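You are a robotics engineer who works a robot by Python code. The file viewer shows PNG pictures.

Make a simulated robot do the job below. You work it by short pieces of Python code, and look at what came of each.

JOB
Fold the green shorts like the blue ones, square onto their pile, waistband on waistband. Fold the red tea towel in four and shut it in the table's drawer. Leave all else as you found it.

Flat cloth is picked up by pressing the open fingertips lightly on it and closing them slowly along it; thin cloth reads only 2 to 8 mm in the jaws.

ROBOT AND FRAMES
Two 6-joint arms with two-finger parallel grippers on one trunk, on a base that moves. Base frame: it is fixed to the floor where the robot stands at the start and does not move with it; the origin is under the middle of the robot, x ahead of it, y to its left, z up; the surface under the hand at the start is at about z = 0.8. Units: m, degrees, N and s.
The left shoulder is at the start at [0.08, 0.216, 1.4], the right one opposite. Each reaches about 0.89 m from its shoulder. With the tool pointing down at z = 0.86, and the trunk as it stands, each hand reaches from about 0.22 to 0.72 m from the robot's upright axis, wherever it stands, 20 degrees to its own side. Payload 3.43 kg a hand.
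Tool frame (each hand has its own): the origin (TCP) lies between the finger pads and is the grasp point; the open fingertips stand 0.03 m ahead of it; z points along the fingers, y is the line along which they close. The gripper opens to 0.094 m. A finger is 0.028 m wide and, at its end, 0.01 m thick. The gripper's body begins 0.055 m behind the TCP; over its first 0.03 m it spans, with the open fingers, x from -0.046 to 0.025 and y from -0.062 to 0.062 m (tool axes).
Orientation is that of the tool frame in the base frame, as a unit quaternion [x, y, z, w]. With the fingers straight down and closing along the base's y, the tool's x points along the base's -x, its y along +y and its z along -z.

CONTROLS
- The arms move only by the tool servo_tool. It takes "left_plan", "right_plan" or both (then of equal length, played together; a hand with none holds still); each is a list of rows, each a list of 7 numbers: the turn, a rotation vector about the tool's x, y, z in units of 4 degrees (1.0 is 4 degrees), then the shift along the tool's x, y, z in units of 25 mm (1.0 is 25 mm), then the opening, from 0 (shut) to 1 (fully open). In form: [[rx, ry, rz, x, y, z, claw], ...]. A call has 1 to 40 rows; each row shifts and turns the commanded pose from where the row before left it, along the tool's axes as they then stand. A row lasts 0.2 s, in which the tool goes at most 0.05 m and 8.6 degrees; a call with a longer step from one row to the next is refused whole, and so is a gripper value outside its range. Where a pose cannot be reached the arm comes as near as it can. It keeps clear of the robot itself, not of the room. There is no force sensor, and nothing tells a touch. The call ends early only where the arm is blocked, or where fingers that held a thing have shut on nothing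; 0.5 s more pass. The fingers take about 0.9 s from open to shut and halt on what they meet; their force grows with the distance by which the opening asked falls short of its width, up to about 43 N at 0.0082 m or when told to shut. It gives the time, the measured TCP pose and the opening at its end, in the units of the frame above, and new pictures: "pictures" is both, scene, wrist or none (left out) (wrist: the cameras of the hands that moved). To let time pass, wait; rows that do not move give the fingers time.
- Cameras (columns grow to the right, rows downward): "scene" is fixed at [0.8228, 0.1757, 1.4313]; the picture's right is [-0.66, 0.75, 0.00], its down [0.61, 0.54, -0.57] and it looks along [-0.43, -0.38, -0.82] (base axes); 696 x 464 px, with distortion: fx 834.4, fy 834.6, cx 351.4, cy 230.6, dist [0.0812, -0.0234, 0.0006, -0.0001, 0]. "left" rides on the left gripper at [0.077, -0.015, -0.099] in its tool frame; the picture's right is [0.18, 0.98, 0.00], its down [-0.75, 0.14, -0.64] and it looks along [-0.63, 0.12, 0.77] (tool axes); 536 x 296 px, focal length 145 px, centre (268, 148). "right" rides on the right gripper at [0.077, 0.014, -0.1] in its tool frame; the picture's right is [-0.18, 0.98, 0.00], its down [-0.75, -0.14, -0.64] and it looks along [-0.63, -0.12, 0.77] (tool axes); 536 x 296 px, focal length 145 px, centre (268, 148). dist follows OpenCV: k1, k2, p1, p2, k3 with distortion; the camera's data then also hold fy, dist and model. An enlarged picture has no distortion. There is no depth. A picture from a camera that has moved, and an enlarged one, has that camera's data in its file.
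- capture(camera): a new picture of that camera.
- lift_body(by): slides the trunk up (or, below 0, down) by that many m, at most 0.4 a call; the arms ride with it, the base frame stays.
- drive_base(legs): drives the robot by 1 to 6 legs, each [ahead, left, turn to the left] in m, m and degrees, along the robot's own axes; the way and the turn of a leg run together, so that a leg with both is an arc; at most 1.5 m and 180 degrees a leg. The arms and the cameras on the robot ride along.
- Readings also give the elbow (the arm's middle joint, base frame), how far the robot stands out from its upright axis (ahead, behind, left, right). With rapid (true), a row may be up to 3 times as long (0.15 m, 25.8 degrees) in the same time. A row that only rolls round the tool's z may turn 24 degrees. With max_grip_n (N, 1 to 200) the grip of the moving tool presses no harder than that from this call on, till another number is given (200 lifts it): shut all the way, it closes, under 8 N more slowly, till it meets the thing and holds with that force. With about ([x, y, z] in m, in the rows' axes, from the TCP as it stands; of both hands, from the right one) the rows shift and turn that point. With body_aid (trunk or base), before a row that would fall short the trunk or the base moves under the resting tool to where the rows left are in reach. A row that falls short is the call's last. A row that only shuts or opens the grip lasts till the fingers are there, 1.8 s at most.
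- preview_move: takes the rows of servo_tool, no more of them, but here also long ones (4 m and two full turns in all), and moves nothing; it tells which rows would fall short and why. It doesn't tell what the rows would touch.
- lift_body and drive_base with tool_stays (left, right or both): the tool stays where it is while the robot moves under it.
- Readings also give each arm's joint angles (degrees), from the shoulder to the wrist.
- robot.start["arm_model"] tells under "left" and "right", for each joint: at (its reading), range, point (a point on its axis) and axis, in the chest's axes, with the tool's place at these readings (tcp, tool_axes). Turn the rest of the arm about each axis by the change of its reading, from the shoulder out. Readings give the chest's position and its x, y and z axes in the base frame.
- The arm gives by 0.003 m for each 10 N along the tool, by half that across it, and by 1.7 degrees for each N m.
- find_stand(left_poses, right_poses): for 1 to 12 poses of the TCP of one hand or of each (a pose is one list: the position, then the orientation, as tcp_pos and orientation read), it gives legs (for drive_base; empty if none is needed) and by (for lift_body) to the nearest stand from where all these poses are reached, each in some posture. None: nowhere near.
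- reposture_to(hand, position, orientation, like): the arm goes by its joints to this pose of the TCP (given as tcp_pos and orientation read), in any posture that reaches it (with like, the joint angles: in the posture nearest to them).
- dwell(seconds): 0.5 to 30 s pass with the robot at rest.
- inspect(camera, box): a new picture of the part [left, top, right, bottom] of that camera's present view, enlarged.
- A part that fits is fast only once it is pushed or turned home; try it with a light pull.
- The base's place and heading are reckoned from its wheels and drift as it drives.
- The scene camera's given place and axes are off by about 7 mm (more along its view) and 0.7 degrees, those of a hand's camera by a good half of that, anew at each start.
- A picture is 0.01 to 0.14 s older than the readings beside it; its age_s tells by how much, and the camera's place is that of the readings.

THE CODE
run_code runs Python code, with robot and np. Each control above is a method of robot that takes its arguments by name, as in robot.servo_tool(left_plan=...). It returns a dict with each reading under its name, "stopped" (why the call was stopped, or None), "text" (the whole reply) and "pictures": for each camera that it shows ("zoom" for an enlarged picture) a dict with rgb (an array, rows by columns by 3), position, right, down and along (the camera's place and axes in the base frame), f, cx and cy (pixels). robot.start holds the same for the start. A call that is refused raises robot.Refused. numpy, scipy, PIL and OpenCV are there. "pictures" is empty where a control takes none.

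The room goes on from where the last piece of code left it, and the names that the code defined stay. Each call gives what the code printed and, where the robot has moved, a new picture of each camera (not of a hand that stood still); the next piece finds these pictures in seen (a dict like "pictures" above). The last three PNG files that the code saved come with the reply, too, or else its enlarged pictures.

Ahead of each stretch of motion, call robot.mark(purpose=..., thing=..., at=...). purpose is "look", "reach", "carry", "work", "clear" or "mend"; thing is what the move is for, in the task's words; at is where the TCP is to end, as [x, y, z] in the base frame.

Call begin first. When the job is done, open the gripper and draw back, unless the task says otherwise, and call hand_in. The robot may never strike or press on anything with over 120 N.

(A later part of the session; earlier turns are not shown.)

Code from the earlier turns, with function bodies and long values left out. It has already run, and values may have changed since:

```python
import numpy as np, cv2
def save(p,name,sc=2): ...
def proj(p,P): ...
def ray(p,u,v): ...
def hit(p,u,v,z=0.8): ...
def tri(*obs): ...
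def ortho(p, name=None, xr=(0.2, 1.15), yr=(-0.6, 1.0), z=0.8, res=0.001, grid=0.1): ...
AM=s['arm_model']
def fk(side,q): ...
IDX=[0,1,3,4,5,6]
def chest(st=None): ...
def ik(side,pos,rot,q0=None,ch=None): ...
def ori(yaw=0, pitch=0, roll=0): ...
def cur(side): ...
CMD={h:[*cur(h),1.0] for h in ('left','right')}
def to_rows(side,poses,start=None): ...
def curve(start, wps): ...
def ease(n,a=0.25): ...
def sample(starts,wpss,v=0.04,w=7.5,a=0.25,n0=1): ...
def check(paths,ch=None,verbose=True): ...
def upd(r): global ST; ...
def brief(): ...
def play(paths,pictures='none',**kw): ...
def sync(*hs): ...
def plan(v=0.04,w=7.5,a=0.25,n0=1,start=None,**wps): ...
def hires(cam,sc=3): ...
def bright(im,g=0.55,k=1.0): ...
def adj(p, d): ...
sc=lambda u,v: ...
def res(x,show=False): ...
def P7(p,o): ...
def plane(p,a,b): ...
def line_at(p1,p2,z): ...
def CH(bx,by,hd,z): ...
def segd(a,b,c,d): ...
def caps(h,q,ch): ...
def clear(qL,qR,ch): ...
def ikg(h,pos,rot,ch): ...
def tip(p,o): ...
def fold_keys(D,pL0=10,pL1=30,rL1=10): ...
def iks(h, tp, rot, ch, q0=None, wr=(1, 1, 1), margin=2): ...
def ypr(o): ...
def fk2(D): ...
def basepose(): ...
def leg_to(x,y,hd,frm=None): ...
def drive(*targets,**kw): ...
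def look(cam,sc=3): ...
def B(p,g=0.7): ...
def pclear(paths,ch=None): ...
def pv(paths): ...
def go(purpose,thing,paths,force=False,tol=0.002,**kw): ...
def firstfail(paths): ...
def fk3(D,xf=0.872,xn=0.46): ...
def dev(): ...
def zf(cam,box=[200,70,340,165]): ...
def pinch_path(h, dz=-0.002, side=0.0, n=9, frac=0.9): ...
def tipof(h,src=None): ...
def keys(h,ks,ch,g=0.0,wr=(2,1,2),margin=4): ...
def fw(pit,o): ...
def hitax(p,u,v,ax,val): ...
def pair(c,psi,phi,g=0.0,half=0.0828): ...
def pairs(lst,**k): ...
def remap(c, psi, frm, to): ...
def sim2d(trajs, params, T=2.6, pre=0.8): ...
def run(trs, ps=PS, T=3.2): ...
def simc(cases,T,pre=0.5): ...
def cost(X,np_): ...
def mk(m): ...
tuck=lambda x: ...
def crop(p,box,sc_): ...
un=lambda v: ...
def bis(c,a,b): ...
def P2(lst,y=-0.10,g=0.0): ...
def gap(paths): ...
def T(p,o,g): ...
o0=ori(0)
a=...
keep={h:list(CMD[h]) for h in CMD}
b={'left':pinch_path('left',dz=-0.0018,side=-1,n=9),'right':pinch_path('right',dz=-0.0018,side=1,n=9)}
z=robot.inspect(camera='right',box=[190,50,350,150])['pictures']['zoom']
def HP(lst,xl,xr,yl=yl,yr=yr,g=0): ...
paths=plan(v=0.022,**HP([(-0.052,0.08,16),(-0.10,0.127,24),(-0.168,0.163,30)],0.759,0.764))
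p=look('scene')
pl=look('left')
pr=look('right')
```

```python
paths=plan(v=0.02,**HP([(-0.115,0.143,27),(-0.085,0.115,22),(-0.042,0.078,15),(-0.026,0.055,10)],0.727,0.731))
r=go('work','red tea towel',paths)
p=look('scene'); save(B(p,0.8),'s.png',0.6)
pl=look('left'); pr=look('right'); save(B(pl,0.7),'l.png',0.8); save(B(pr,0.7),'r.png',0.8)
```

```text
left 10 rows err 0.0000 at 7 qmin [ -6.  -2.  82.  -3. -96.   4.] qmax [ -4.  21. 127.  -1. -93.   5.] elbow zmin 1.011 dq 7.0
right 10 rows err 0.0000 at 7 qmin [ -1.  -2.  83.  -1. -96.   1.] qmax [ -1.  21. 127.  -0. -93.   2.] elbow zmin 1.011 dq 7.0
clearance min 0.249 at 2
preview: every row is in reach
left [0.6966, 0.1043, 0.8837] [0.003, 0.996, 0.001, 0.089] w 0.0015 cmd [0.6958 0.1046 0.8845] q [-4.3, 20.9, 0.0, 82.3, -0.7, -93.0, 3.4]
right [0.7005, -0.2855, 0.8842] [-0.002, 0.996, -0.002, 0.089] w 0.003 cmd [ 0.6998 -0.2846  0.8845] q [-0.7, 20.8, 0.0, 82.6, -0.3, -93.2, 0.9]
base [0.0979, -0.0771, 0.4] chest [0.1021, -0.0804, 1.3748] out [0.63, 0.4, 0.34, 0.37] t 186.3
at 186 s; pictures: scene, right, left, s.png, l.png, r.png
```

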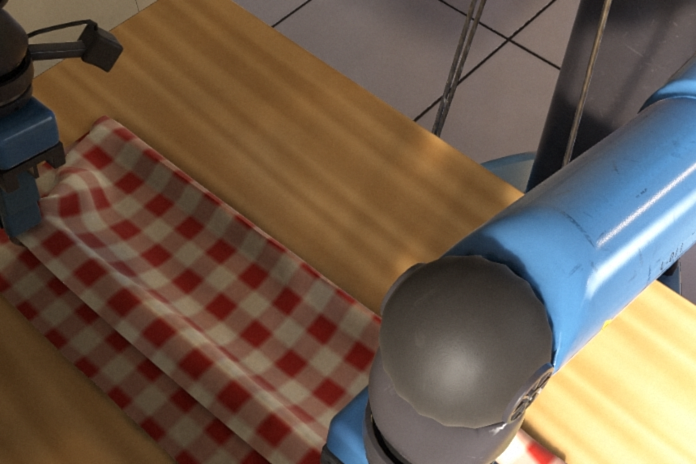

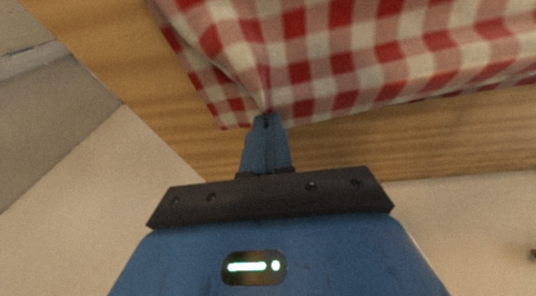

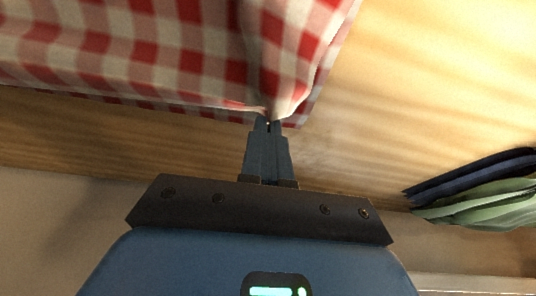

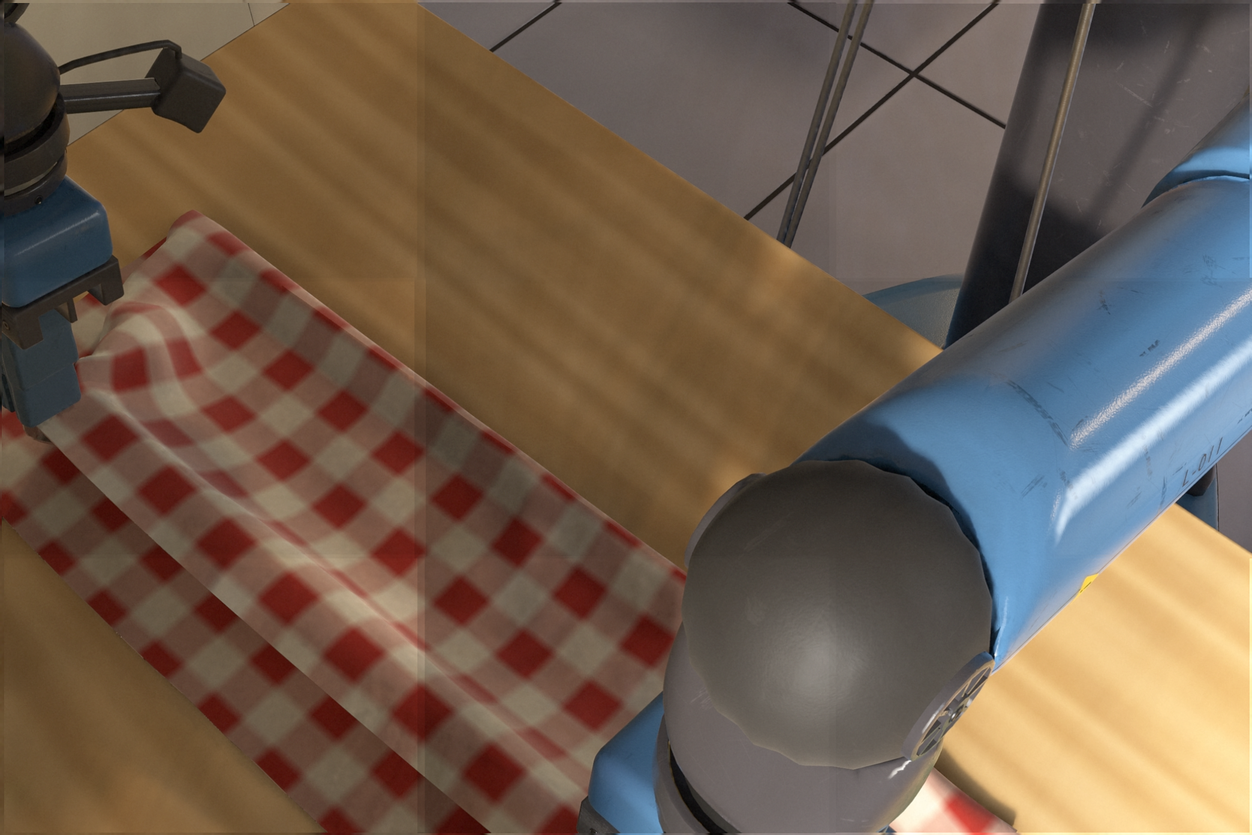

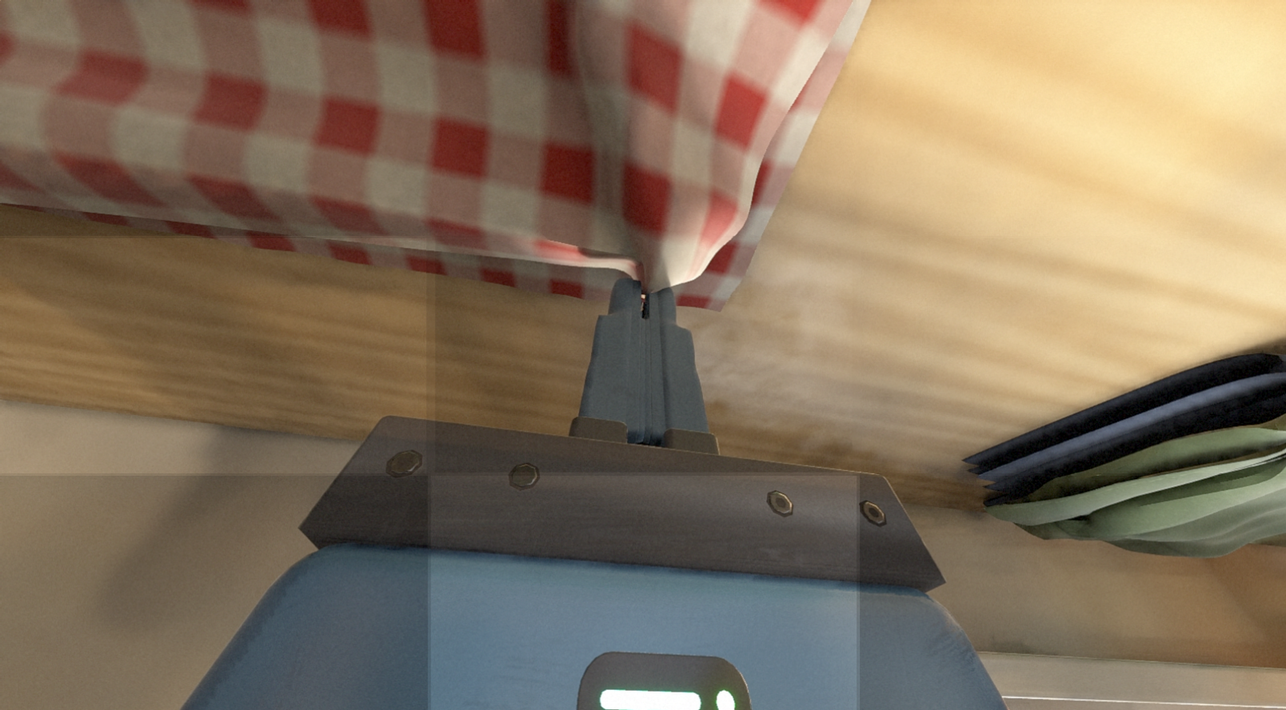

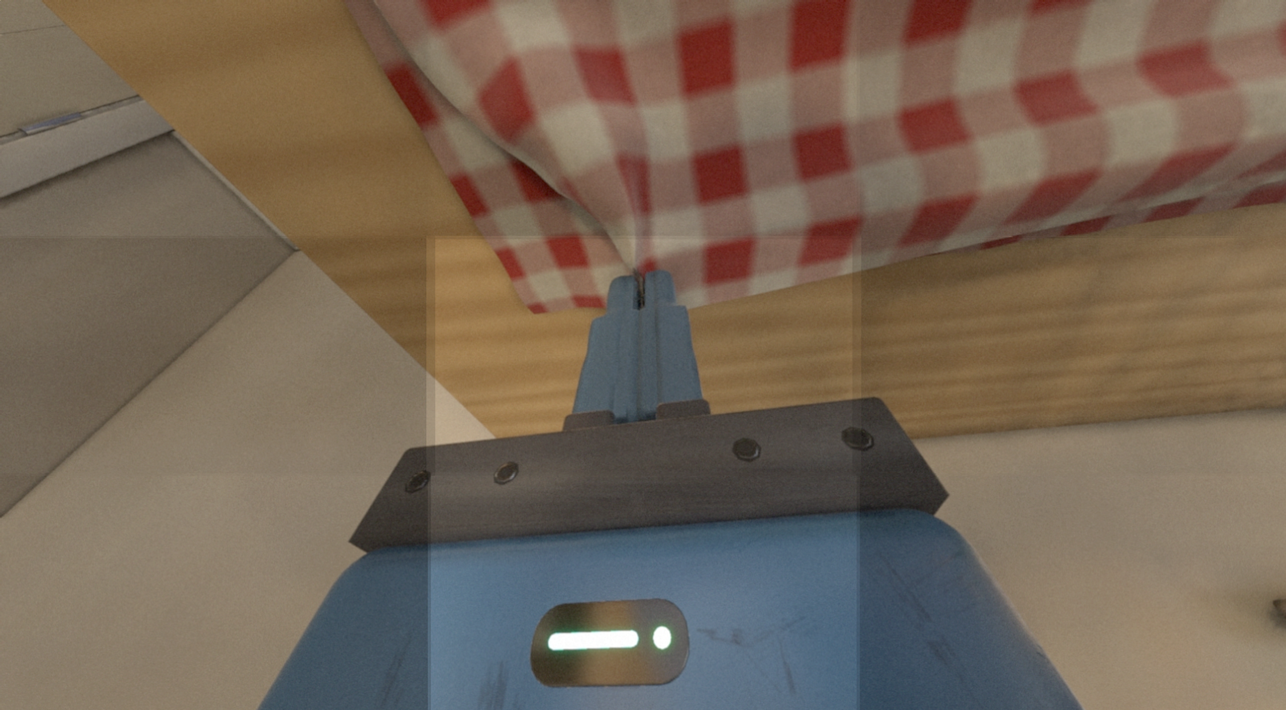

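```python
ch=chest()
ks=keys('right',[((0.70,-0.287,0.862),ori(0,10,-30)),((0.70,-0.289,0.864),ori(0,10,-60))],ch)
paths=plan(v=0.02,w=8,right=ks)
check(paths); pclear(paths); pv(paths)
```

```text
right [ 0.7   -0.287  0.862] [  0  10 -30] [-14.  23.  74. -32. -95.  14.] 0.0
  right [ 0.7   -0.289  0.864] [  0  10 -60] [-22.  36.  37. -57. -96.  34.] 0.0
right 10 rows err 0.0000 at 2 qmin [-22.  21.  37. -57. -96.   2.] qmax [ -2.  36.  83.  -3. -94.  34.] elbow zmin 1.049 dq 9.0
clearance min 0.071 at 9
preview: every row is in reach
at 186 s; pictures: scene
```

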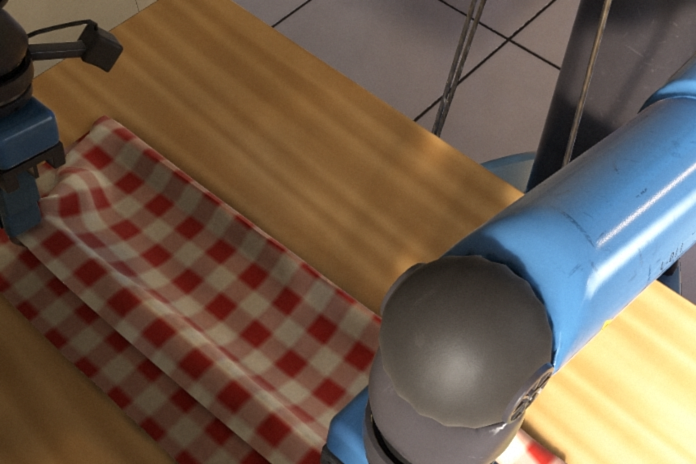

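```python
ks=keys('right',[((0.701,-0.282,0.861),ori(0,10,-30)),((0.70,-0.279,0.864),ori(0,10,-60))],ch)
paths=plan(v=0.02,w=8,right=ks)
r=go('mend','red tea towel corner',paths)
p=look('scene'); save(B(p,0.8),'s.png',0.6)
pr=look('right'); save(B(pr,0.7),'r.png',0.8)
```

```text
right [ 0.701 -0.282  0.861] [  0  10 -30] [-15.  24.  74. -32. -95.  14.] 0.0
  right [ 0.7   -0.279  0.864] [  0  10 -60] [-23.  38.  35. -56. -96.  36.] 0.0
right 10 rows err 0.0000 at 2 qmin [-23.  21.  35. -56. -97.   3.] qmax [ -2.  38.  83.  -3. -94.  36.] elbow zmin 1.049 dq 10.0
clearance min 0.061 at 9
preview: every row is in reach
left [0.6962, 0.1043, 0.8838] [0.003, 0.996, 0.0, 0.089] w 0.0015 cmd [0.6958 0.1046 0.8845] q [-4.3, 20.8, 0.0, 82.4, -0.6, -93.0, 3.4]
right [0.6981, -0.2543, 0.8783] [0.043, 0.863, -0.498, 0.076] w 0.003 cmd [ 0.6974 -0.253   0.8788] q [-23.3, 37.6, 0.0, 34.9, -56.5, -96.1, 35.7]
base [0.0979, -0.0771, 0.4] chest [0.1018, -0.0803, 1.3748] out [0.64, 0.4, 0.34, 0.37] t 189.0
at 189 s; pictures: scene, right, s.png, r.png
```

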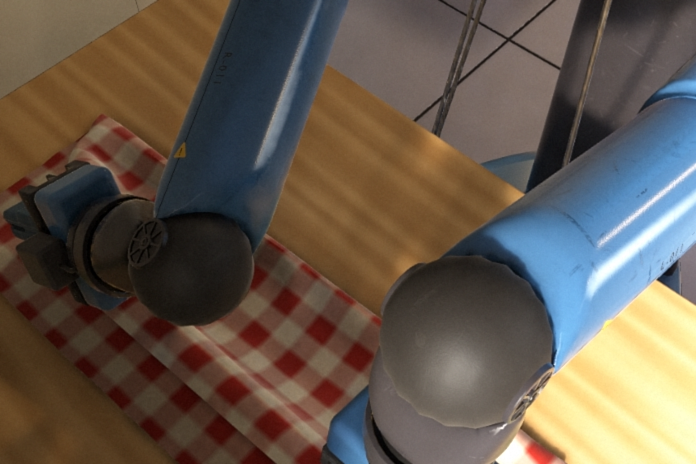

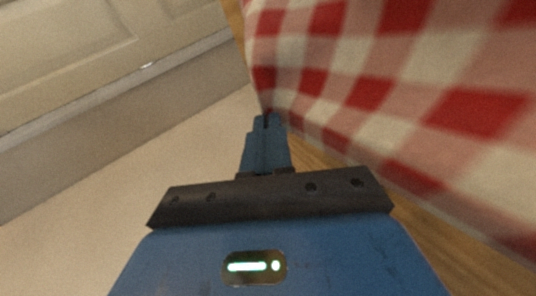

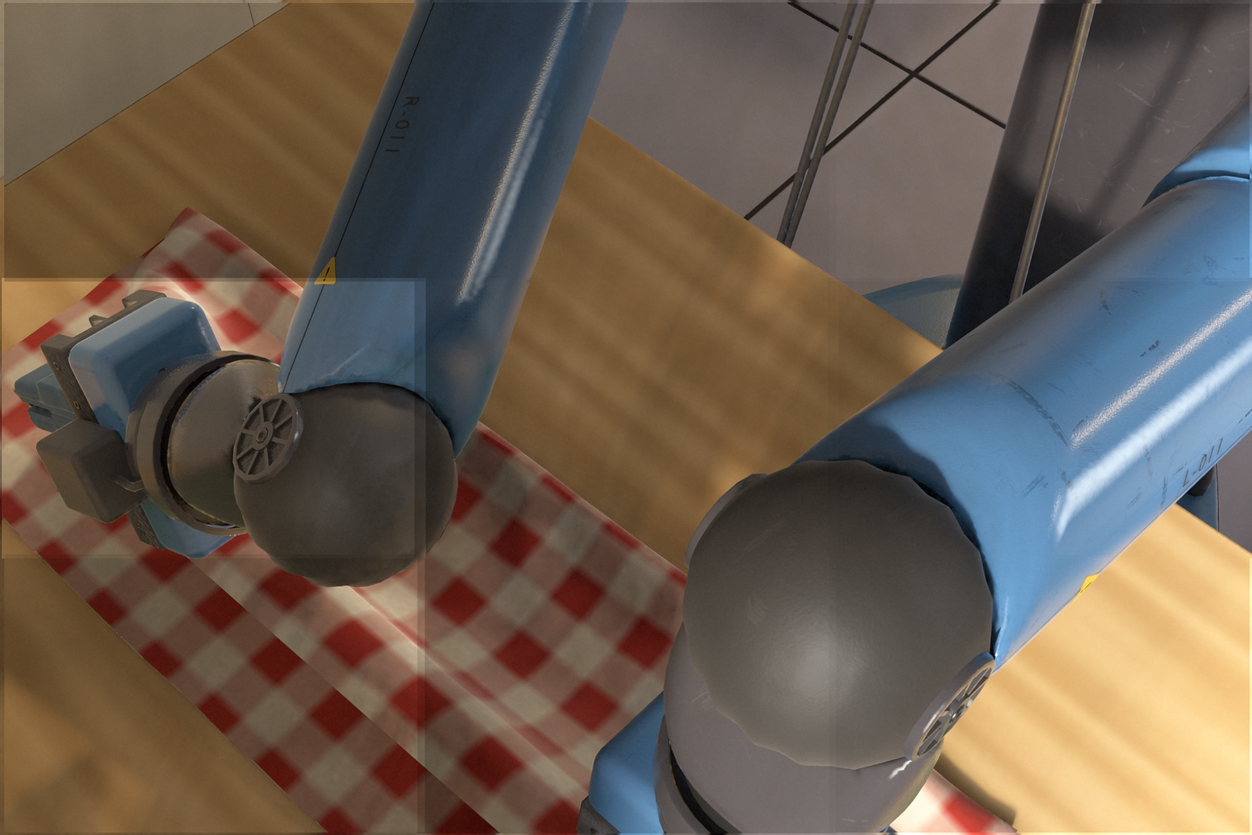

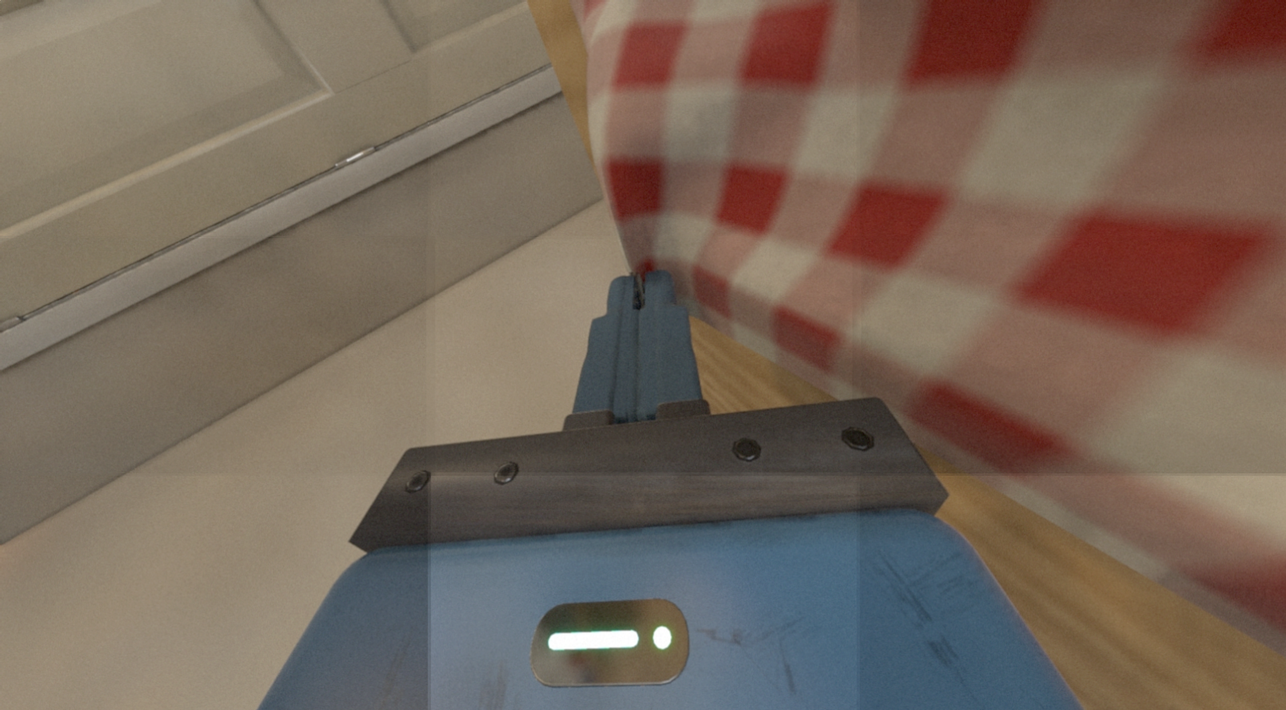

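```python
ks=keys('right',[((0.711,-0.276,0.845),ori(0,7,-50)),((0.722,-0.258,0.823),ori(0,3,-28)),((0.730,-0.238,0.8055),ori(0,0,0))],ch)
kl=[T((0.708,0.1046,0.842),ori(0,7),0),T((0.719,0.1046,0.821),ori(0,3),0),T((0.727,0.1046,0.8035),ori(0,0),0)]
paths=plan(v=0.02,w=7,left=kl,right=ks)
r=go('work','red tea towel',paths)
p=look('scene'); ortho(B(p,0.7),'os.png',xr=(0.52,0.78),yr=(-0.42,0.2),z=0.804,res=0.0005,grid=0.05)
pl=look('left'); pr=look('right'); save(B(pl,0.7),'l.png',0.8); save(B(pr,0.7),'r.png',0.8)
```

```text
right [ 0.711 -0.276  0.845] [  0   7 -50] [-21.  37.  39. -48. -93.  30.] 0.0
  right [ 0.722 -0.258  0.823] [  0   3 -28] [-15.  34.  50. -28. -90.  18.] 0.0
  right [ 0.73  -0.238  0.806] [0 0 0] [ -5.  34.  52.  -0. -87.   6.] 0.0
left 11 rows err 0.0000 at 5 qmin [ -4.  22.  52.  -1. -93.   3.] qmax [ -4.  34.  81.   0. -86.   4.] elbow zmin 1.052 dq 4.0
right 11 rows err 0.0000 at 3 qmin [-23.  34.  35. -54. -95.   6.] qmax [ -5.  38.  53.   0. -87.  34.] elbow zmin 1.094 dq 7.0
clearance min 0.067 at 0
preview: every row is in reach
left [0.7275, 0.1039, 0.8345] [0.003, 1.0, 0.001, 0.001] w 0.0015 cmd [0.727  0.1046 0.8335] q [-3.9, 34.1, 0.0, 52.4, 0.0, -86.4, 3.0]
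right [0.731, -0.2396, 0.8357] [-0.001, 1.0, -0.003, 0.003] w 0.003 cmd [ 0.73   -0.238   0.8355] q [-5.4, 34.3, 0.0, 52.2, -0.4, -86.4, 5.9]
base [0.0978, -0.0771, 0.4] chest [0.1012, -0.0807, 1.3748] out [0.67, 0.4, 0.34, 0.37] t 191.5
at 192 s; pictures: scene, right, left, os.png, l.png, r.png
```

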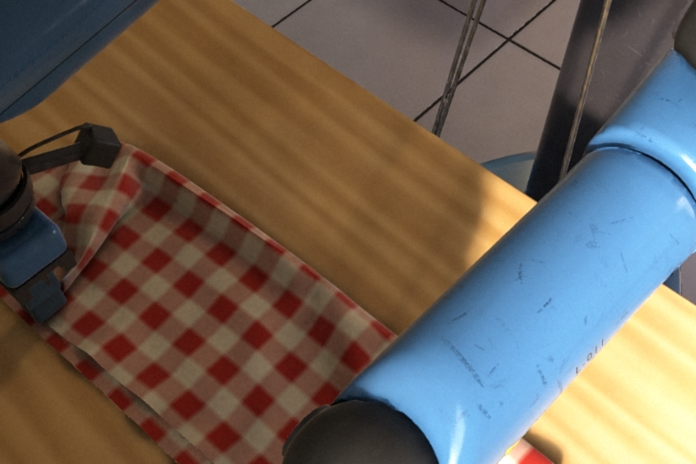

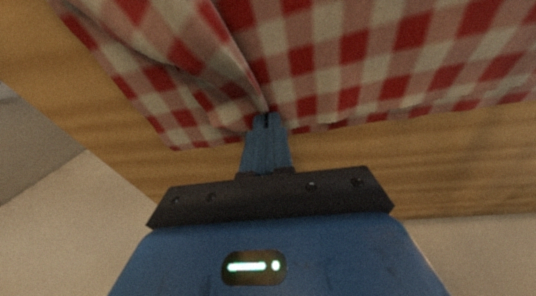

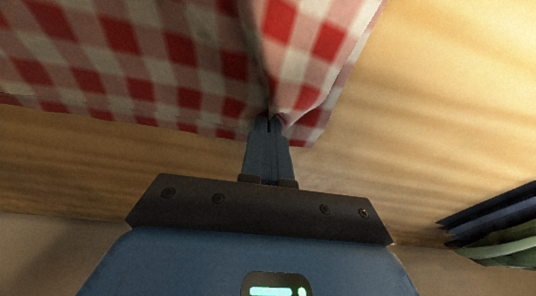

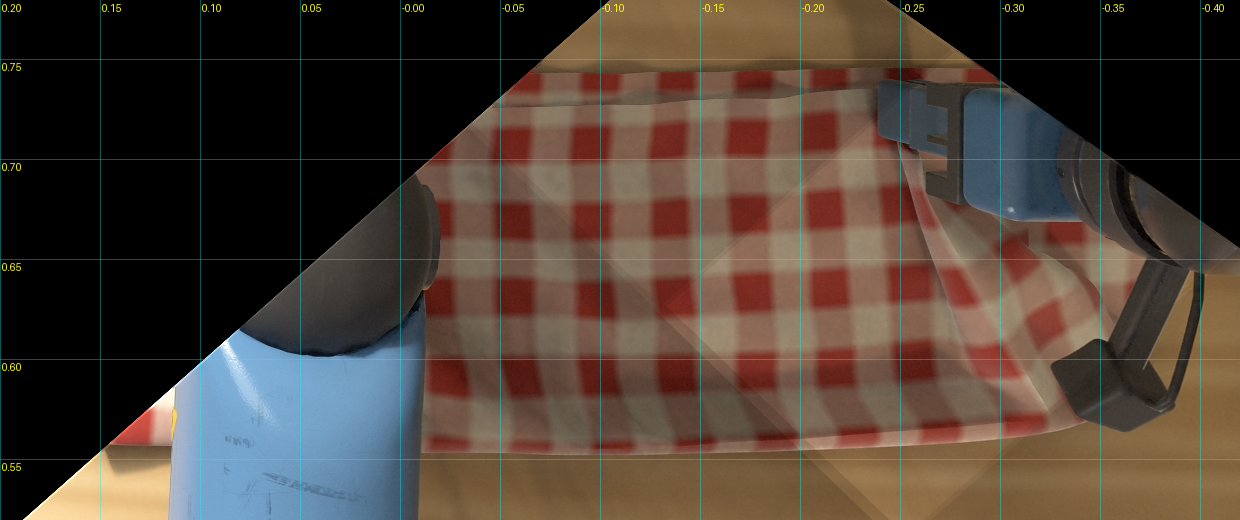

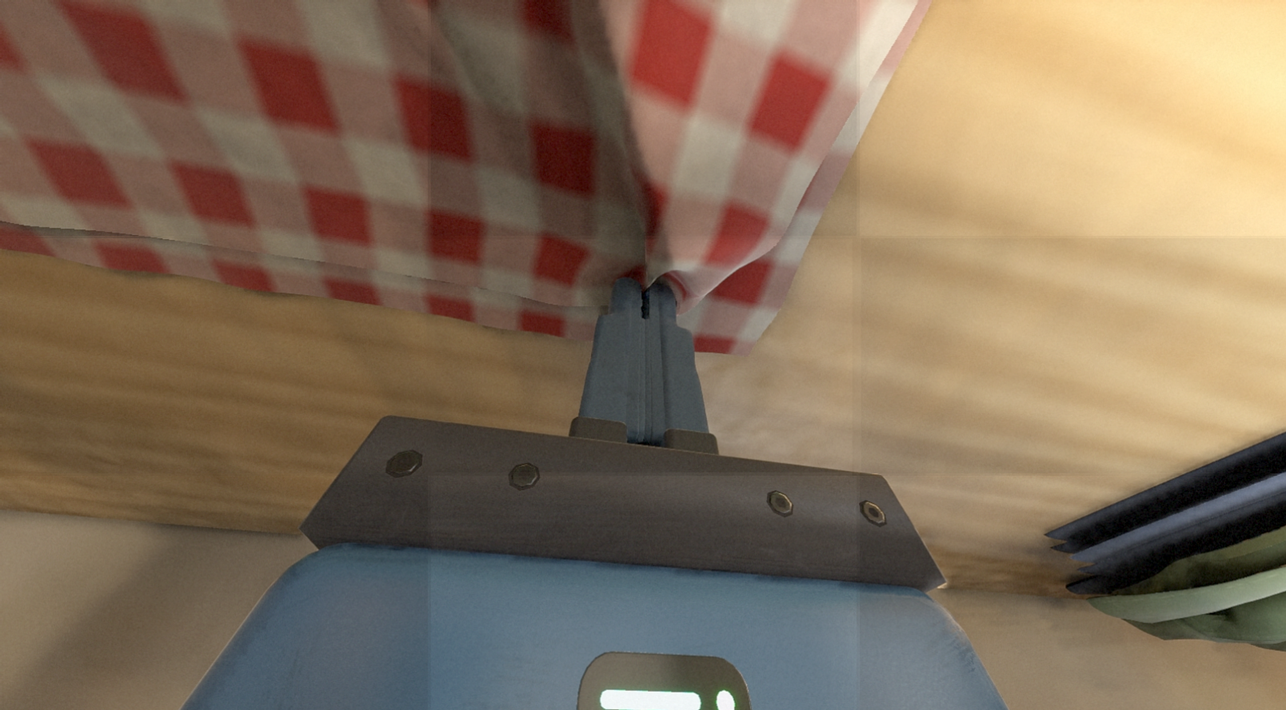

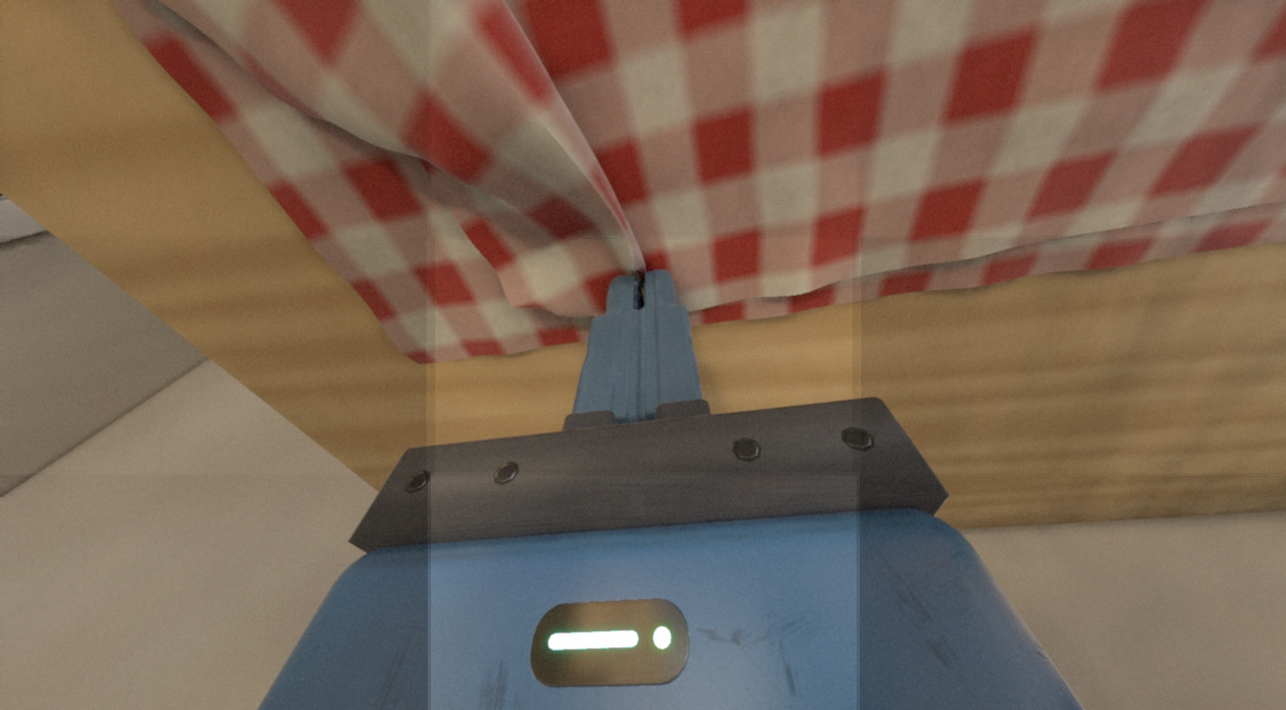

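```python
ortho(B(pr,0.7),'or.png',xr=(0.6,0.78),yr=(-0.42,0.0),z=0.804,res=0.00035,grid=0.05)
ortho(B(pl,0.7),'ol.png',xr=(0.6,0.78),yr=(-0.2,0.22),z=0.804,res=0.00035,grid=0.05)
```

```text
at 192 s; pictures: or.png, ol.png
```

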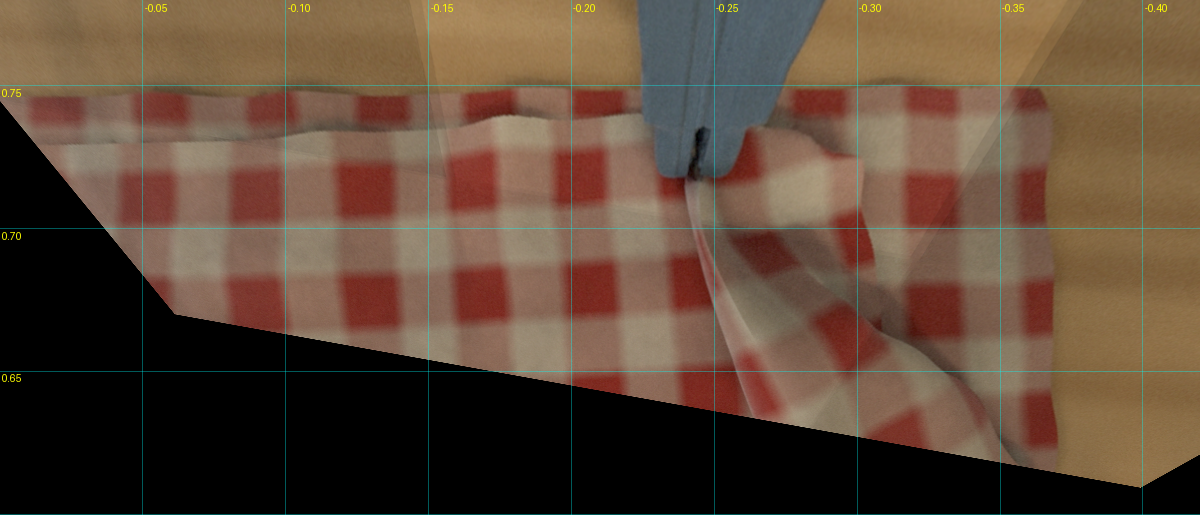

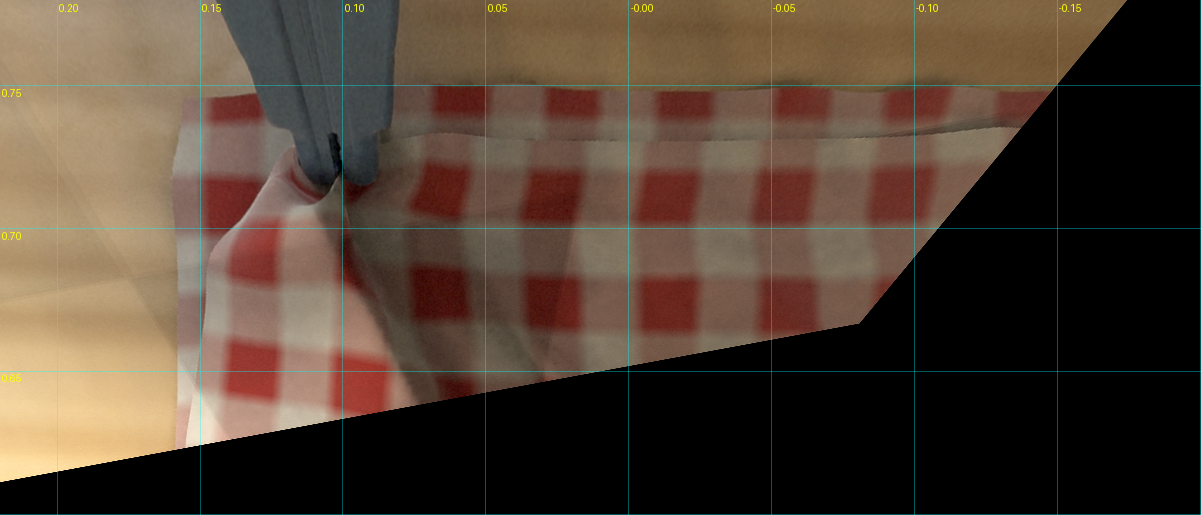

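```python
o0=ori(0); n=9; paths={'left':[],'right':[]}
for i in range(1,n+1):
    f=i/n; z=0.8028 if i<3 else 0.8022
    paths['left'].append(T((0.727+0.003*f,0.1046+0.015*f,z),o0,max(0.14,0.42*f)))
    paths['right'].append(T((0.730+0.003*f,-0.238-0.040*f,z+0.0004),o0,max(0.14,0.6*f)))
for h in paths:
    p_,o_,g_=paths[h][-1]
    paths[h]+= [(p_,o_,g_),(p_+[0,0,0.008],o_,g_),(p_+[0,0,0.025],o_,g_),(p_+[-0.003,0,0.048],o_,g_),(p_+[-0.008,0,0.065],o_,g_)]
r=go('work','red tea towel',paths)
p=look('scene'); ortho(B(p,0.7),'os.png',xr=(0.52,0.78),yr=(-0.42,0.2),z=0.804,res=0.0005,grid=0.05)
pl=look('left'); pr=look('right')
ortho(B(pr,0.7),'or.png',xr=(0.6,0.78),yr=(-0.42,0.0),z=0.804,res=0.00035,grid=0.05)
ortho(B(pl,0.7),'ol.png',xr=(0.6,0.78),yr=(-0.2,0.22),z=0.804,res=0.00035,grid=0.05)
```

```text
left 14 rows err 0.0000 at 13 qmin [ -4.  32.  51.   0. -99.   2.] qmax [ -2.  35.  67.   0. -86.   3.] elbow zmin 1.088 dq 6.0
right 14 rows err 0.0000 at 2 qmin [ -5.  32.  51.  -0. -99.   2.] qmax [ -1.  35.  67.  -0. -86.   6.] elbow zmin 1.087 dq 6.0
clearance min 0.209 at 0
preview: every row is in reach
left [0.7221, 0.1195, 0.8959] [0.001, 1.0, 0.0, 0.003] w 0.04 cmd [0.722  0.1196 0.8972] q [-2.3, 31.6, 0.0, 67.9, 0.0, -99.0, 1.6]
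right [0.7264, -0.2792, 0.8984] [-0.001, 1.0, -0.001, 0.002] w 0.056 cmd [ 0.725  -0.278   0.8976] q [-1.2, 31.9, 0.0, 67.9, -0.1, -99.5, 1.6]
base [0.0979, -0.0771, 0.4] chest [0.1022, -0.0803, 1.3748] out [0.67, 0.4, 0.34, 0.37] t 195.5
at 196 s; pictures: scene, right, left, os.png, or.png, ol.png
```

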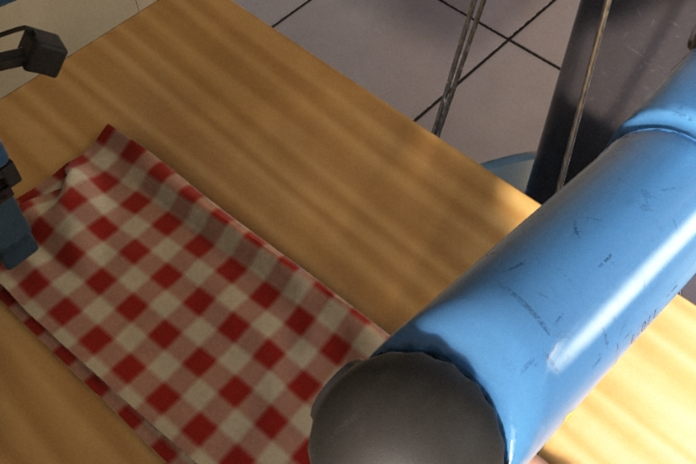

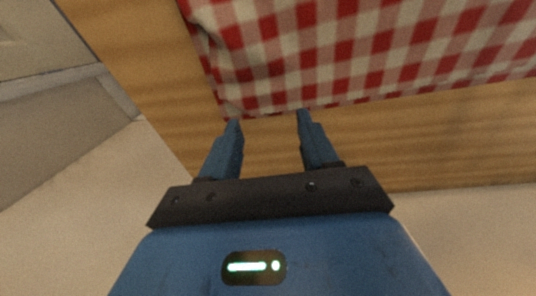

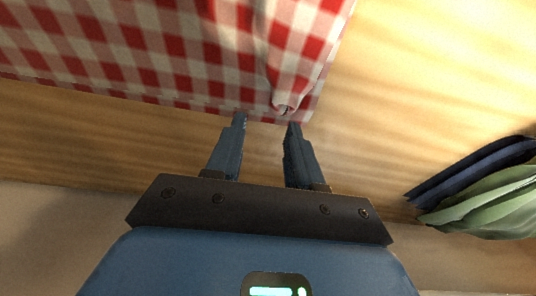

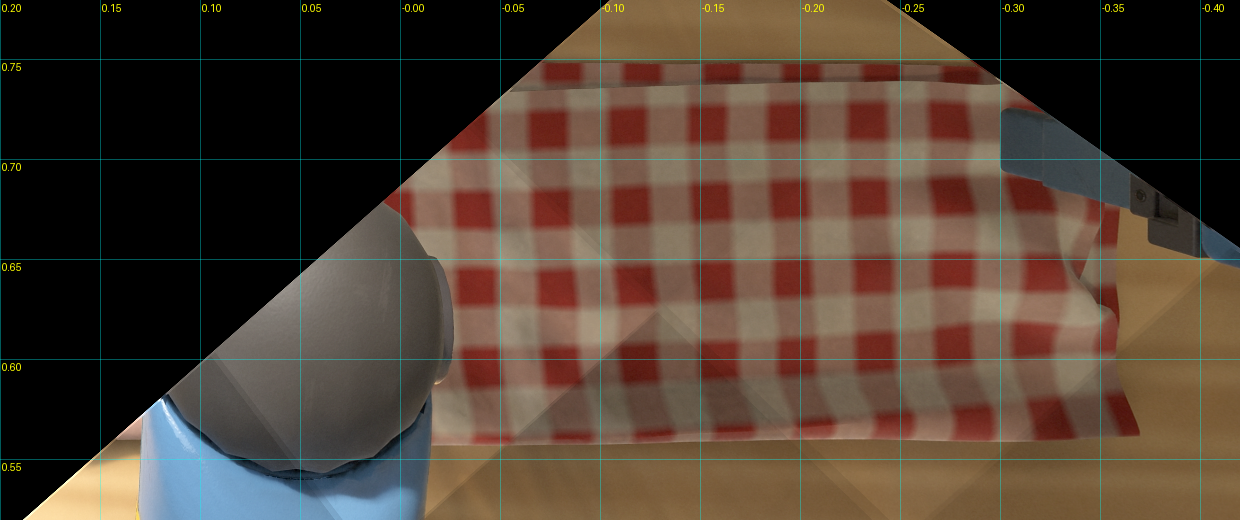

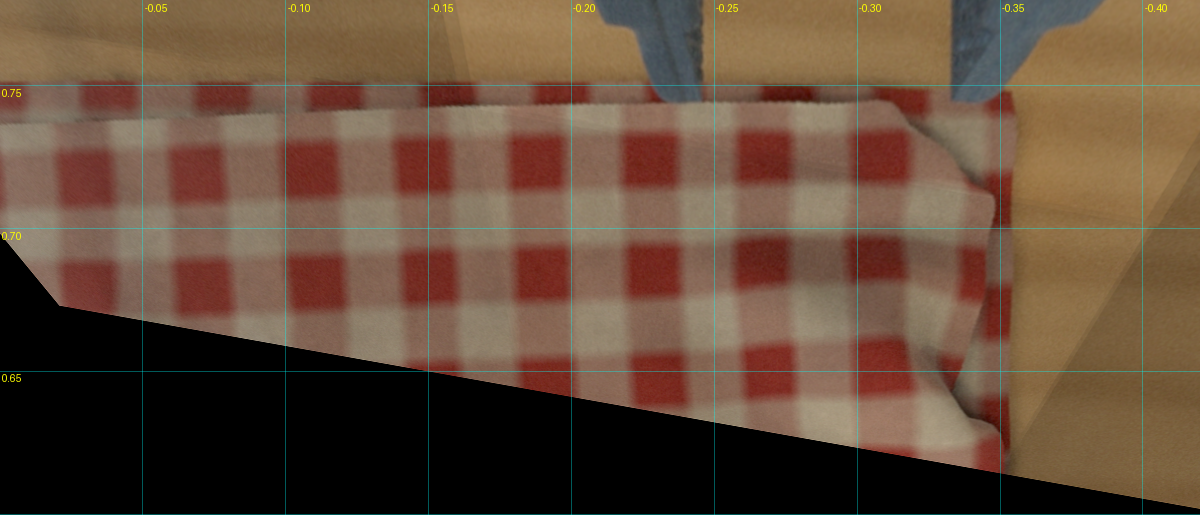

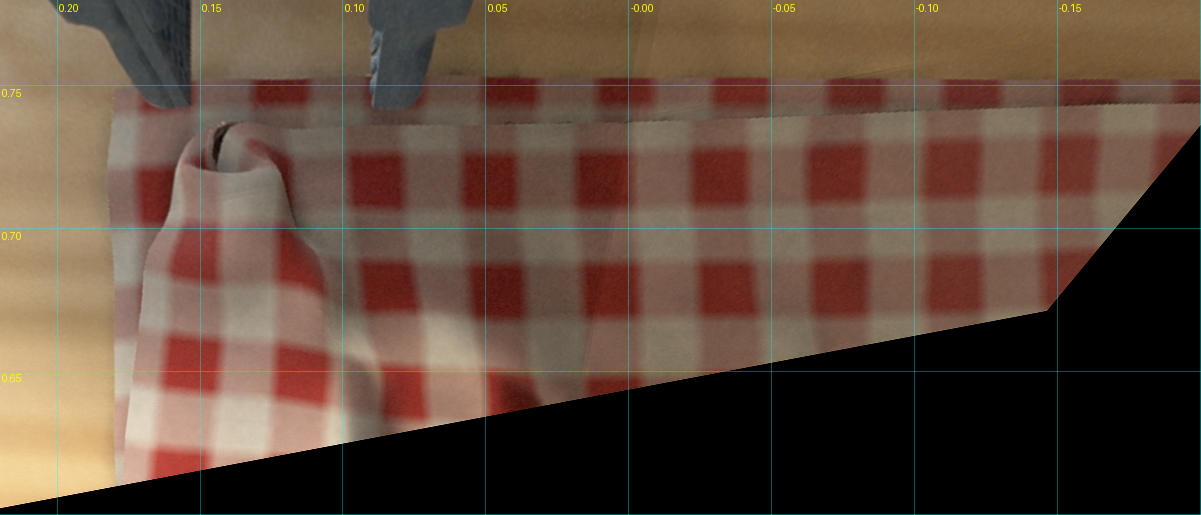

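```python
print(np.array(AM['left']['range']))
```

```text
[[ -57.  107.]
 [ -66.  124.]
 [   0.    0.]
 [   2.  147.]
 [-164.  164.]
 [-115.  115.]
 [-172.  172.]]
at 196 s; pictures: none, as the robot has not moved
```

```python
for cz in (1.375,1.30,1.22):
  for bx in (-0.28,-0.34,-0.40):
    ch=CH(bx,0.16,0,cz); print('--- chest',cz,'bx',bx)
    for ph in (35,50):
        s=''
        for x in (0.335,0.07):
            q,e=ikg('left',[x,0.25,0.733],fw(ph,ori(-90)),ch); s+=' %s e%.3f'%(q[IDX].round(0).astype(int),e)
        print('  L ph',ph,s)
    s=''
    for tp,o in(((0.25,0.36,0.96),ori(0,10,0)),((0.25,0.12,0.71),ori(0,10,45)),((0.25,0.2,0.71),ori(0,0,0))):
        q,e=ikg('right',tip(tp,o),o,ch); s+=' %s e%.3f'%(q[IDX].round(0).astype(int),e)
    print('  R',s)
```

```text
--- chest 1.375 bx -0.28
  L ph 35  [-17  18  52 -16 -37 -64] e0.000 [-39 -21  95 -29 -49 -36] e0.000
  L ph 50  [-18  15  50 -42 -21 -38] e0.000 [-48 -23  89 -56 -43  -7] e0.000
  R  [ -45   42   66   -7 -101   44] e0.000 [ -1  19  46  51 -65 -26] e0.000 [-30  35  33   0 -68  30] e0.000
--- chest 1.375 bx -0.34
  L ph 35  [-15  40  12 -25 -20 -55] e0.001 [-31 -14  90 -23 -47 -48] e0.000
  L ph 50  [-16  36  12 -92 -12  13] e0.000 [-36 -16  85 -51 -35 -20] e0.000
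  R  [-42  52  47  -7 -91  41] e0.000 [ -1  38  12  57 -55 -39] e0.009 [-27  46  12   0 -55  27] e0.024
--- chest 1.375 bx -0.4
  L ph 35  [-13  43  12 -18 -19 -62] e0.042 [-25  -6  82 -20 -46 -55] e0.000
  L ph 50  [-13  40  12 -68  -9 -13] e0.040 [-28  -9  78 -45 -31 -30] e0.000
  R  [-38  69  12  -6 -71  40] e0.010 [ -3  41  12  55 -50 -35] e0.042 [-24  48  12   0 -51  24] e0.059
--- chest 1.3 bx -0.28
  L ph 35  [-17  14  73 -12 -53 -69] e0.000 [-39 -25 111 -25 -61 -43] e0.000
  L ph 50  [-18   8  73 -24 -36 -58] e0.000 [-48 -28 107 -47 -51 -21] e0.000
  R  [ -45   46   72   -8 -111   42] e0.000 [ -1  12  70  46 -77 -12] e0.000 [-30  28  59   0 -87  30] e0.000
--- chest 1.3 bx -0.34
  L ph 35  [-15  25  56 -11 -47 -70] e0.000 [-31 -17 106 -20 -60 -54] e0.000
  L ph 50  [-16  19  58 -24 -31 -58] e0.000 [-36 -21 102 -40 -45 -35] e0.000
  R  [ -42   54   56   -7 -102   40] e0.000 [ -1  24  52  48 -73 -16] e0.000 [-27  42  34   0 -76  27] e0.000
--- chest 1.3 bx -0.4
  L ph 35  [-13  44  22 -14 -33 -67] e0.000 [-25  -9  99 -16 -59 -61] e0.000
  L ph 50  [-14  34  33 -32 -21 -51] e0.000 [-28 -13  96 -33 -42 -45] e0.000
  R  [-38  71  22  -6 -85  38] e0.000 [ -1  46  12  53 -60 -31] e0.004 [-24  54  12   0 -61  24] e0.026
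--- chest 1.22 bx -0.28
  L ph 35  [-17  13  88 -10 -68 -72] e0.000 [-39 -25 126 -22 -74 -50] e0.000
  L ph 50  [-18   7  90 -18 -50 -66] e0.000 [-48 -30 123 -41 -61 -32] e0.000
  R  [ -46   52   74   -9 -115   41] e0.022 [ -1  10  87  45 -87  -1] e0.000 [ -30   27   75    0 -102   30] e0.000
--- chest 1.22 bx -0.34
  L ph 35  [-15  23  74  -9 -63 -74] e0.000 [-31 -17 120 -18 -73 -59] e0.000
  L ph 50  [-16  16  77 -17 -46 -67] e0.000 [-36 -23 118 -33 -56 -45] e0.000
  R  [ -42   60   59   -7 -111   38] e0.000 [ -1  21  72  45 -84  -4] e0.000 [-27  38  57   0 -95  27] e0.000
--- chest 1.22 bx -0.4
  L ph 35  [-13  34  55  -9 -55 -74] e0.000 [-25  -8 113 -15 -73 -65] e0.000
  L ph 50  [-14  27  61 -17 -40 -68] e0.000 [-28 -14 112 -27 -54 -55] e0.000
  R  [-38  72  32  -6 -97  37] e0.000 [ -1  33  53  46 -79 -10] e0.000 [-24  57  19   0 -76  24] e0.000
at 196 s; pictures: none, as the robot has not moved
```

```python
o0=ori(0)
oL=fw(25,ori(-75))
paths=plan(v=0.035,left=[T((0.70,0.19,0.90),fw(12,ori(-40)),0.4),T((0.66,0.24,0.90),oL,0.4)],right=[T((0.675,-0.14,0.865),o0,0.75),T((0.654,-0.089,0.825),o0,0.8)])
r=go('reach','red tea towel',paths)
p=look('scene'); ortho(B(p,0.7),'os.png',xr=(0.52,0.78),yr=(-0.42,0.2),z=0.804,res=0.0005,grid=0.05)
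pl=look('left'); pr=look('right')
ortho(B(pr,0.7),'or.png',xr=(0.54,0.78),yr=(-0.4,0.22),z=0.804,res=0.0005,grid=0.05)
save(B(pl,0.7),'l.png',0.8)
```

```text
left 13 rows err 0.0000 at 9 qmin [  -2.    8.   69.   -1. -101.  -89.] qmax [ 15.  31. 105.   6. -89.  -1.] elbow zmin 1.022 dq 9.0
right 13 rows err 0.0000 at 4 qmin [ -23.   26.   69.    0. -102.    3.] qmax [ -2.  31.  75.   0. -95.  24.] elbow zmin 1.066 dq 3.0
clearance min 0.193 at 6
preview: every row is in reach
left [0.6471, 0.2396, 0.9258] [0.595, 0.774, 0.131, 0.172] w 0.037 cmd [0.6473 0.24   0.9272] q [14.7, 8.1, 0.0, 105.0, 6.4, -88.9, -89.1]
right [0.6553, -0.0892, 0.8546] [0.001, 1.0, -0.002, -0.001] w 0.075 cmd [ 0.654 -0.089  0.855] q [-23.1, 26.7, 0.0, 68.6, -0.1, -95.4, 23.7]
base [0.0979, -0.0771, 0.4] chest [0.1017, -0.08, 1.3748] out [0.6, 0.4, 0.41, 0.37] t 198.5
at 199 s; pictures: scene, right, left, os.png, or.png, l.png
```

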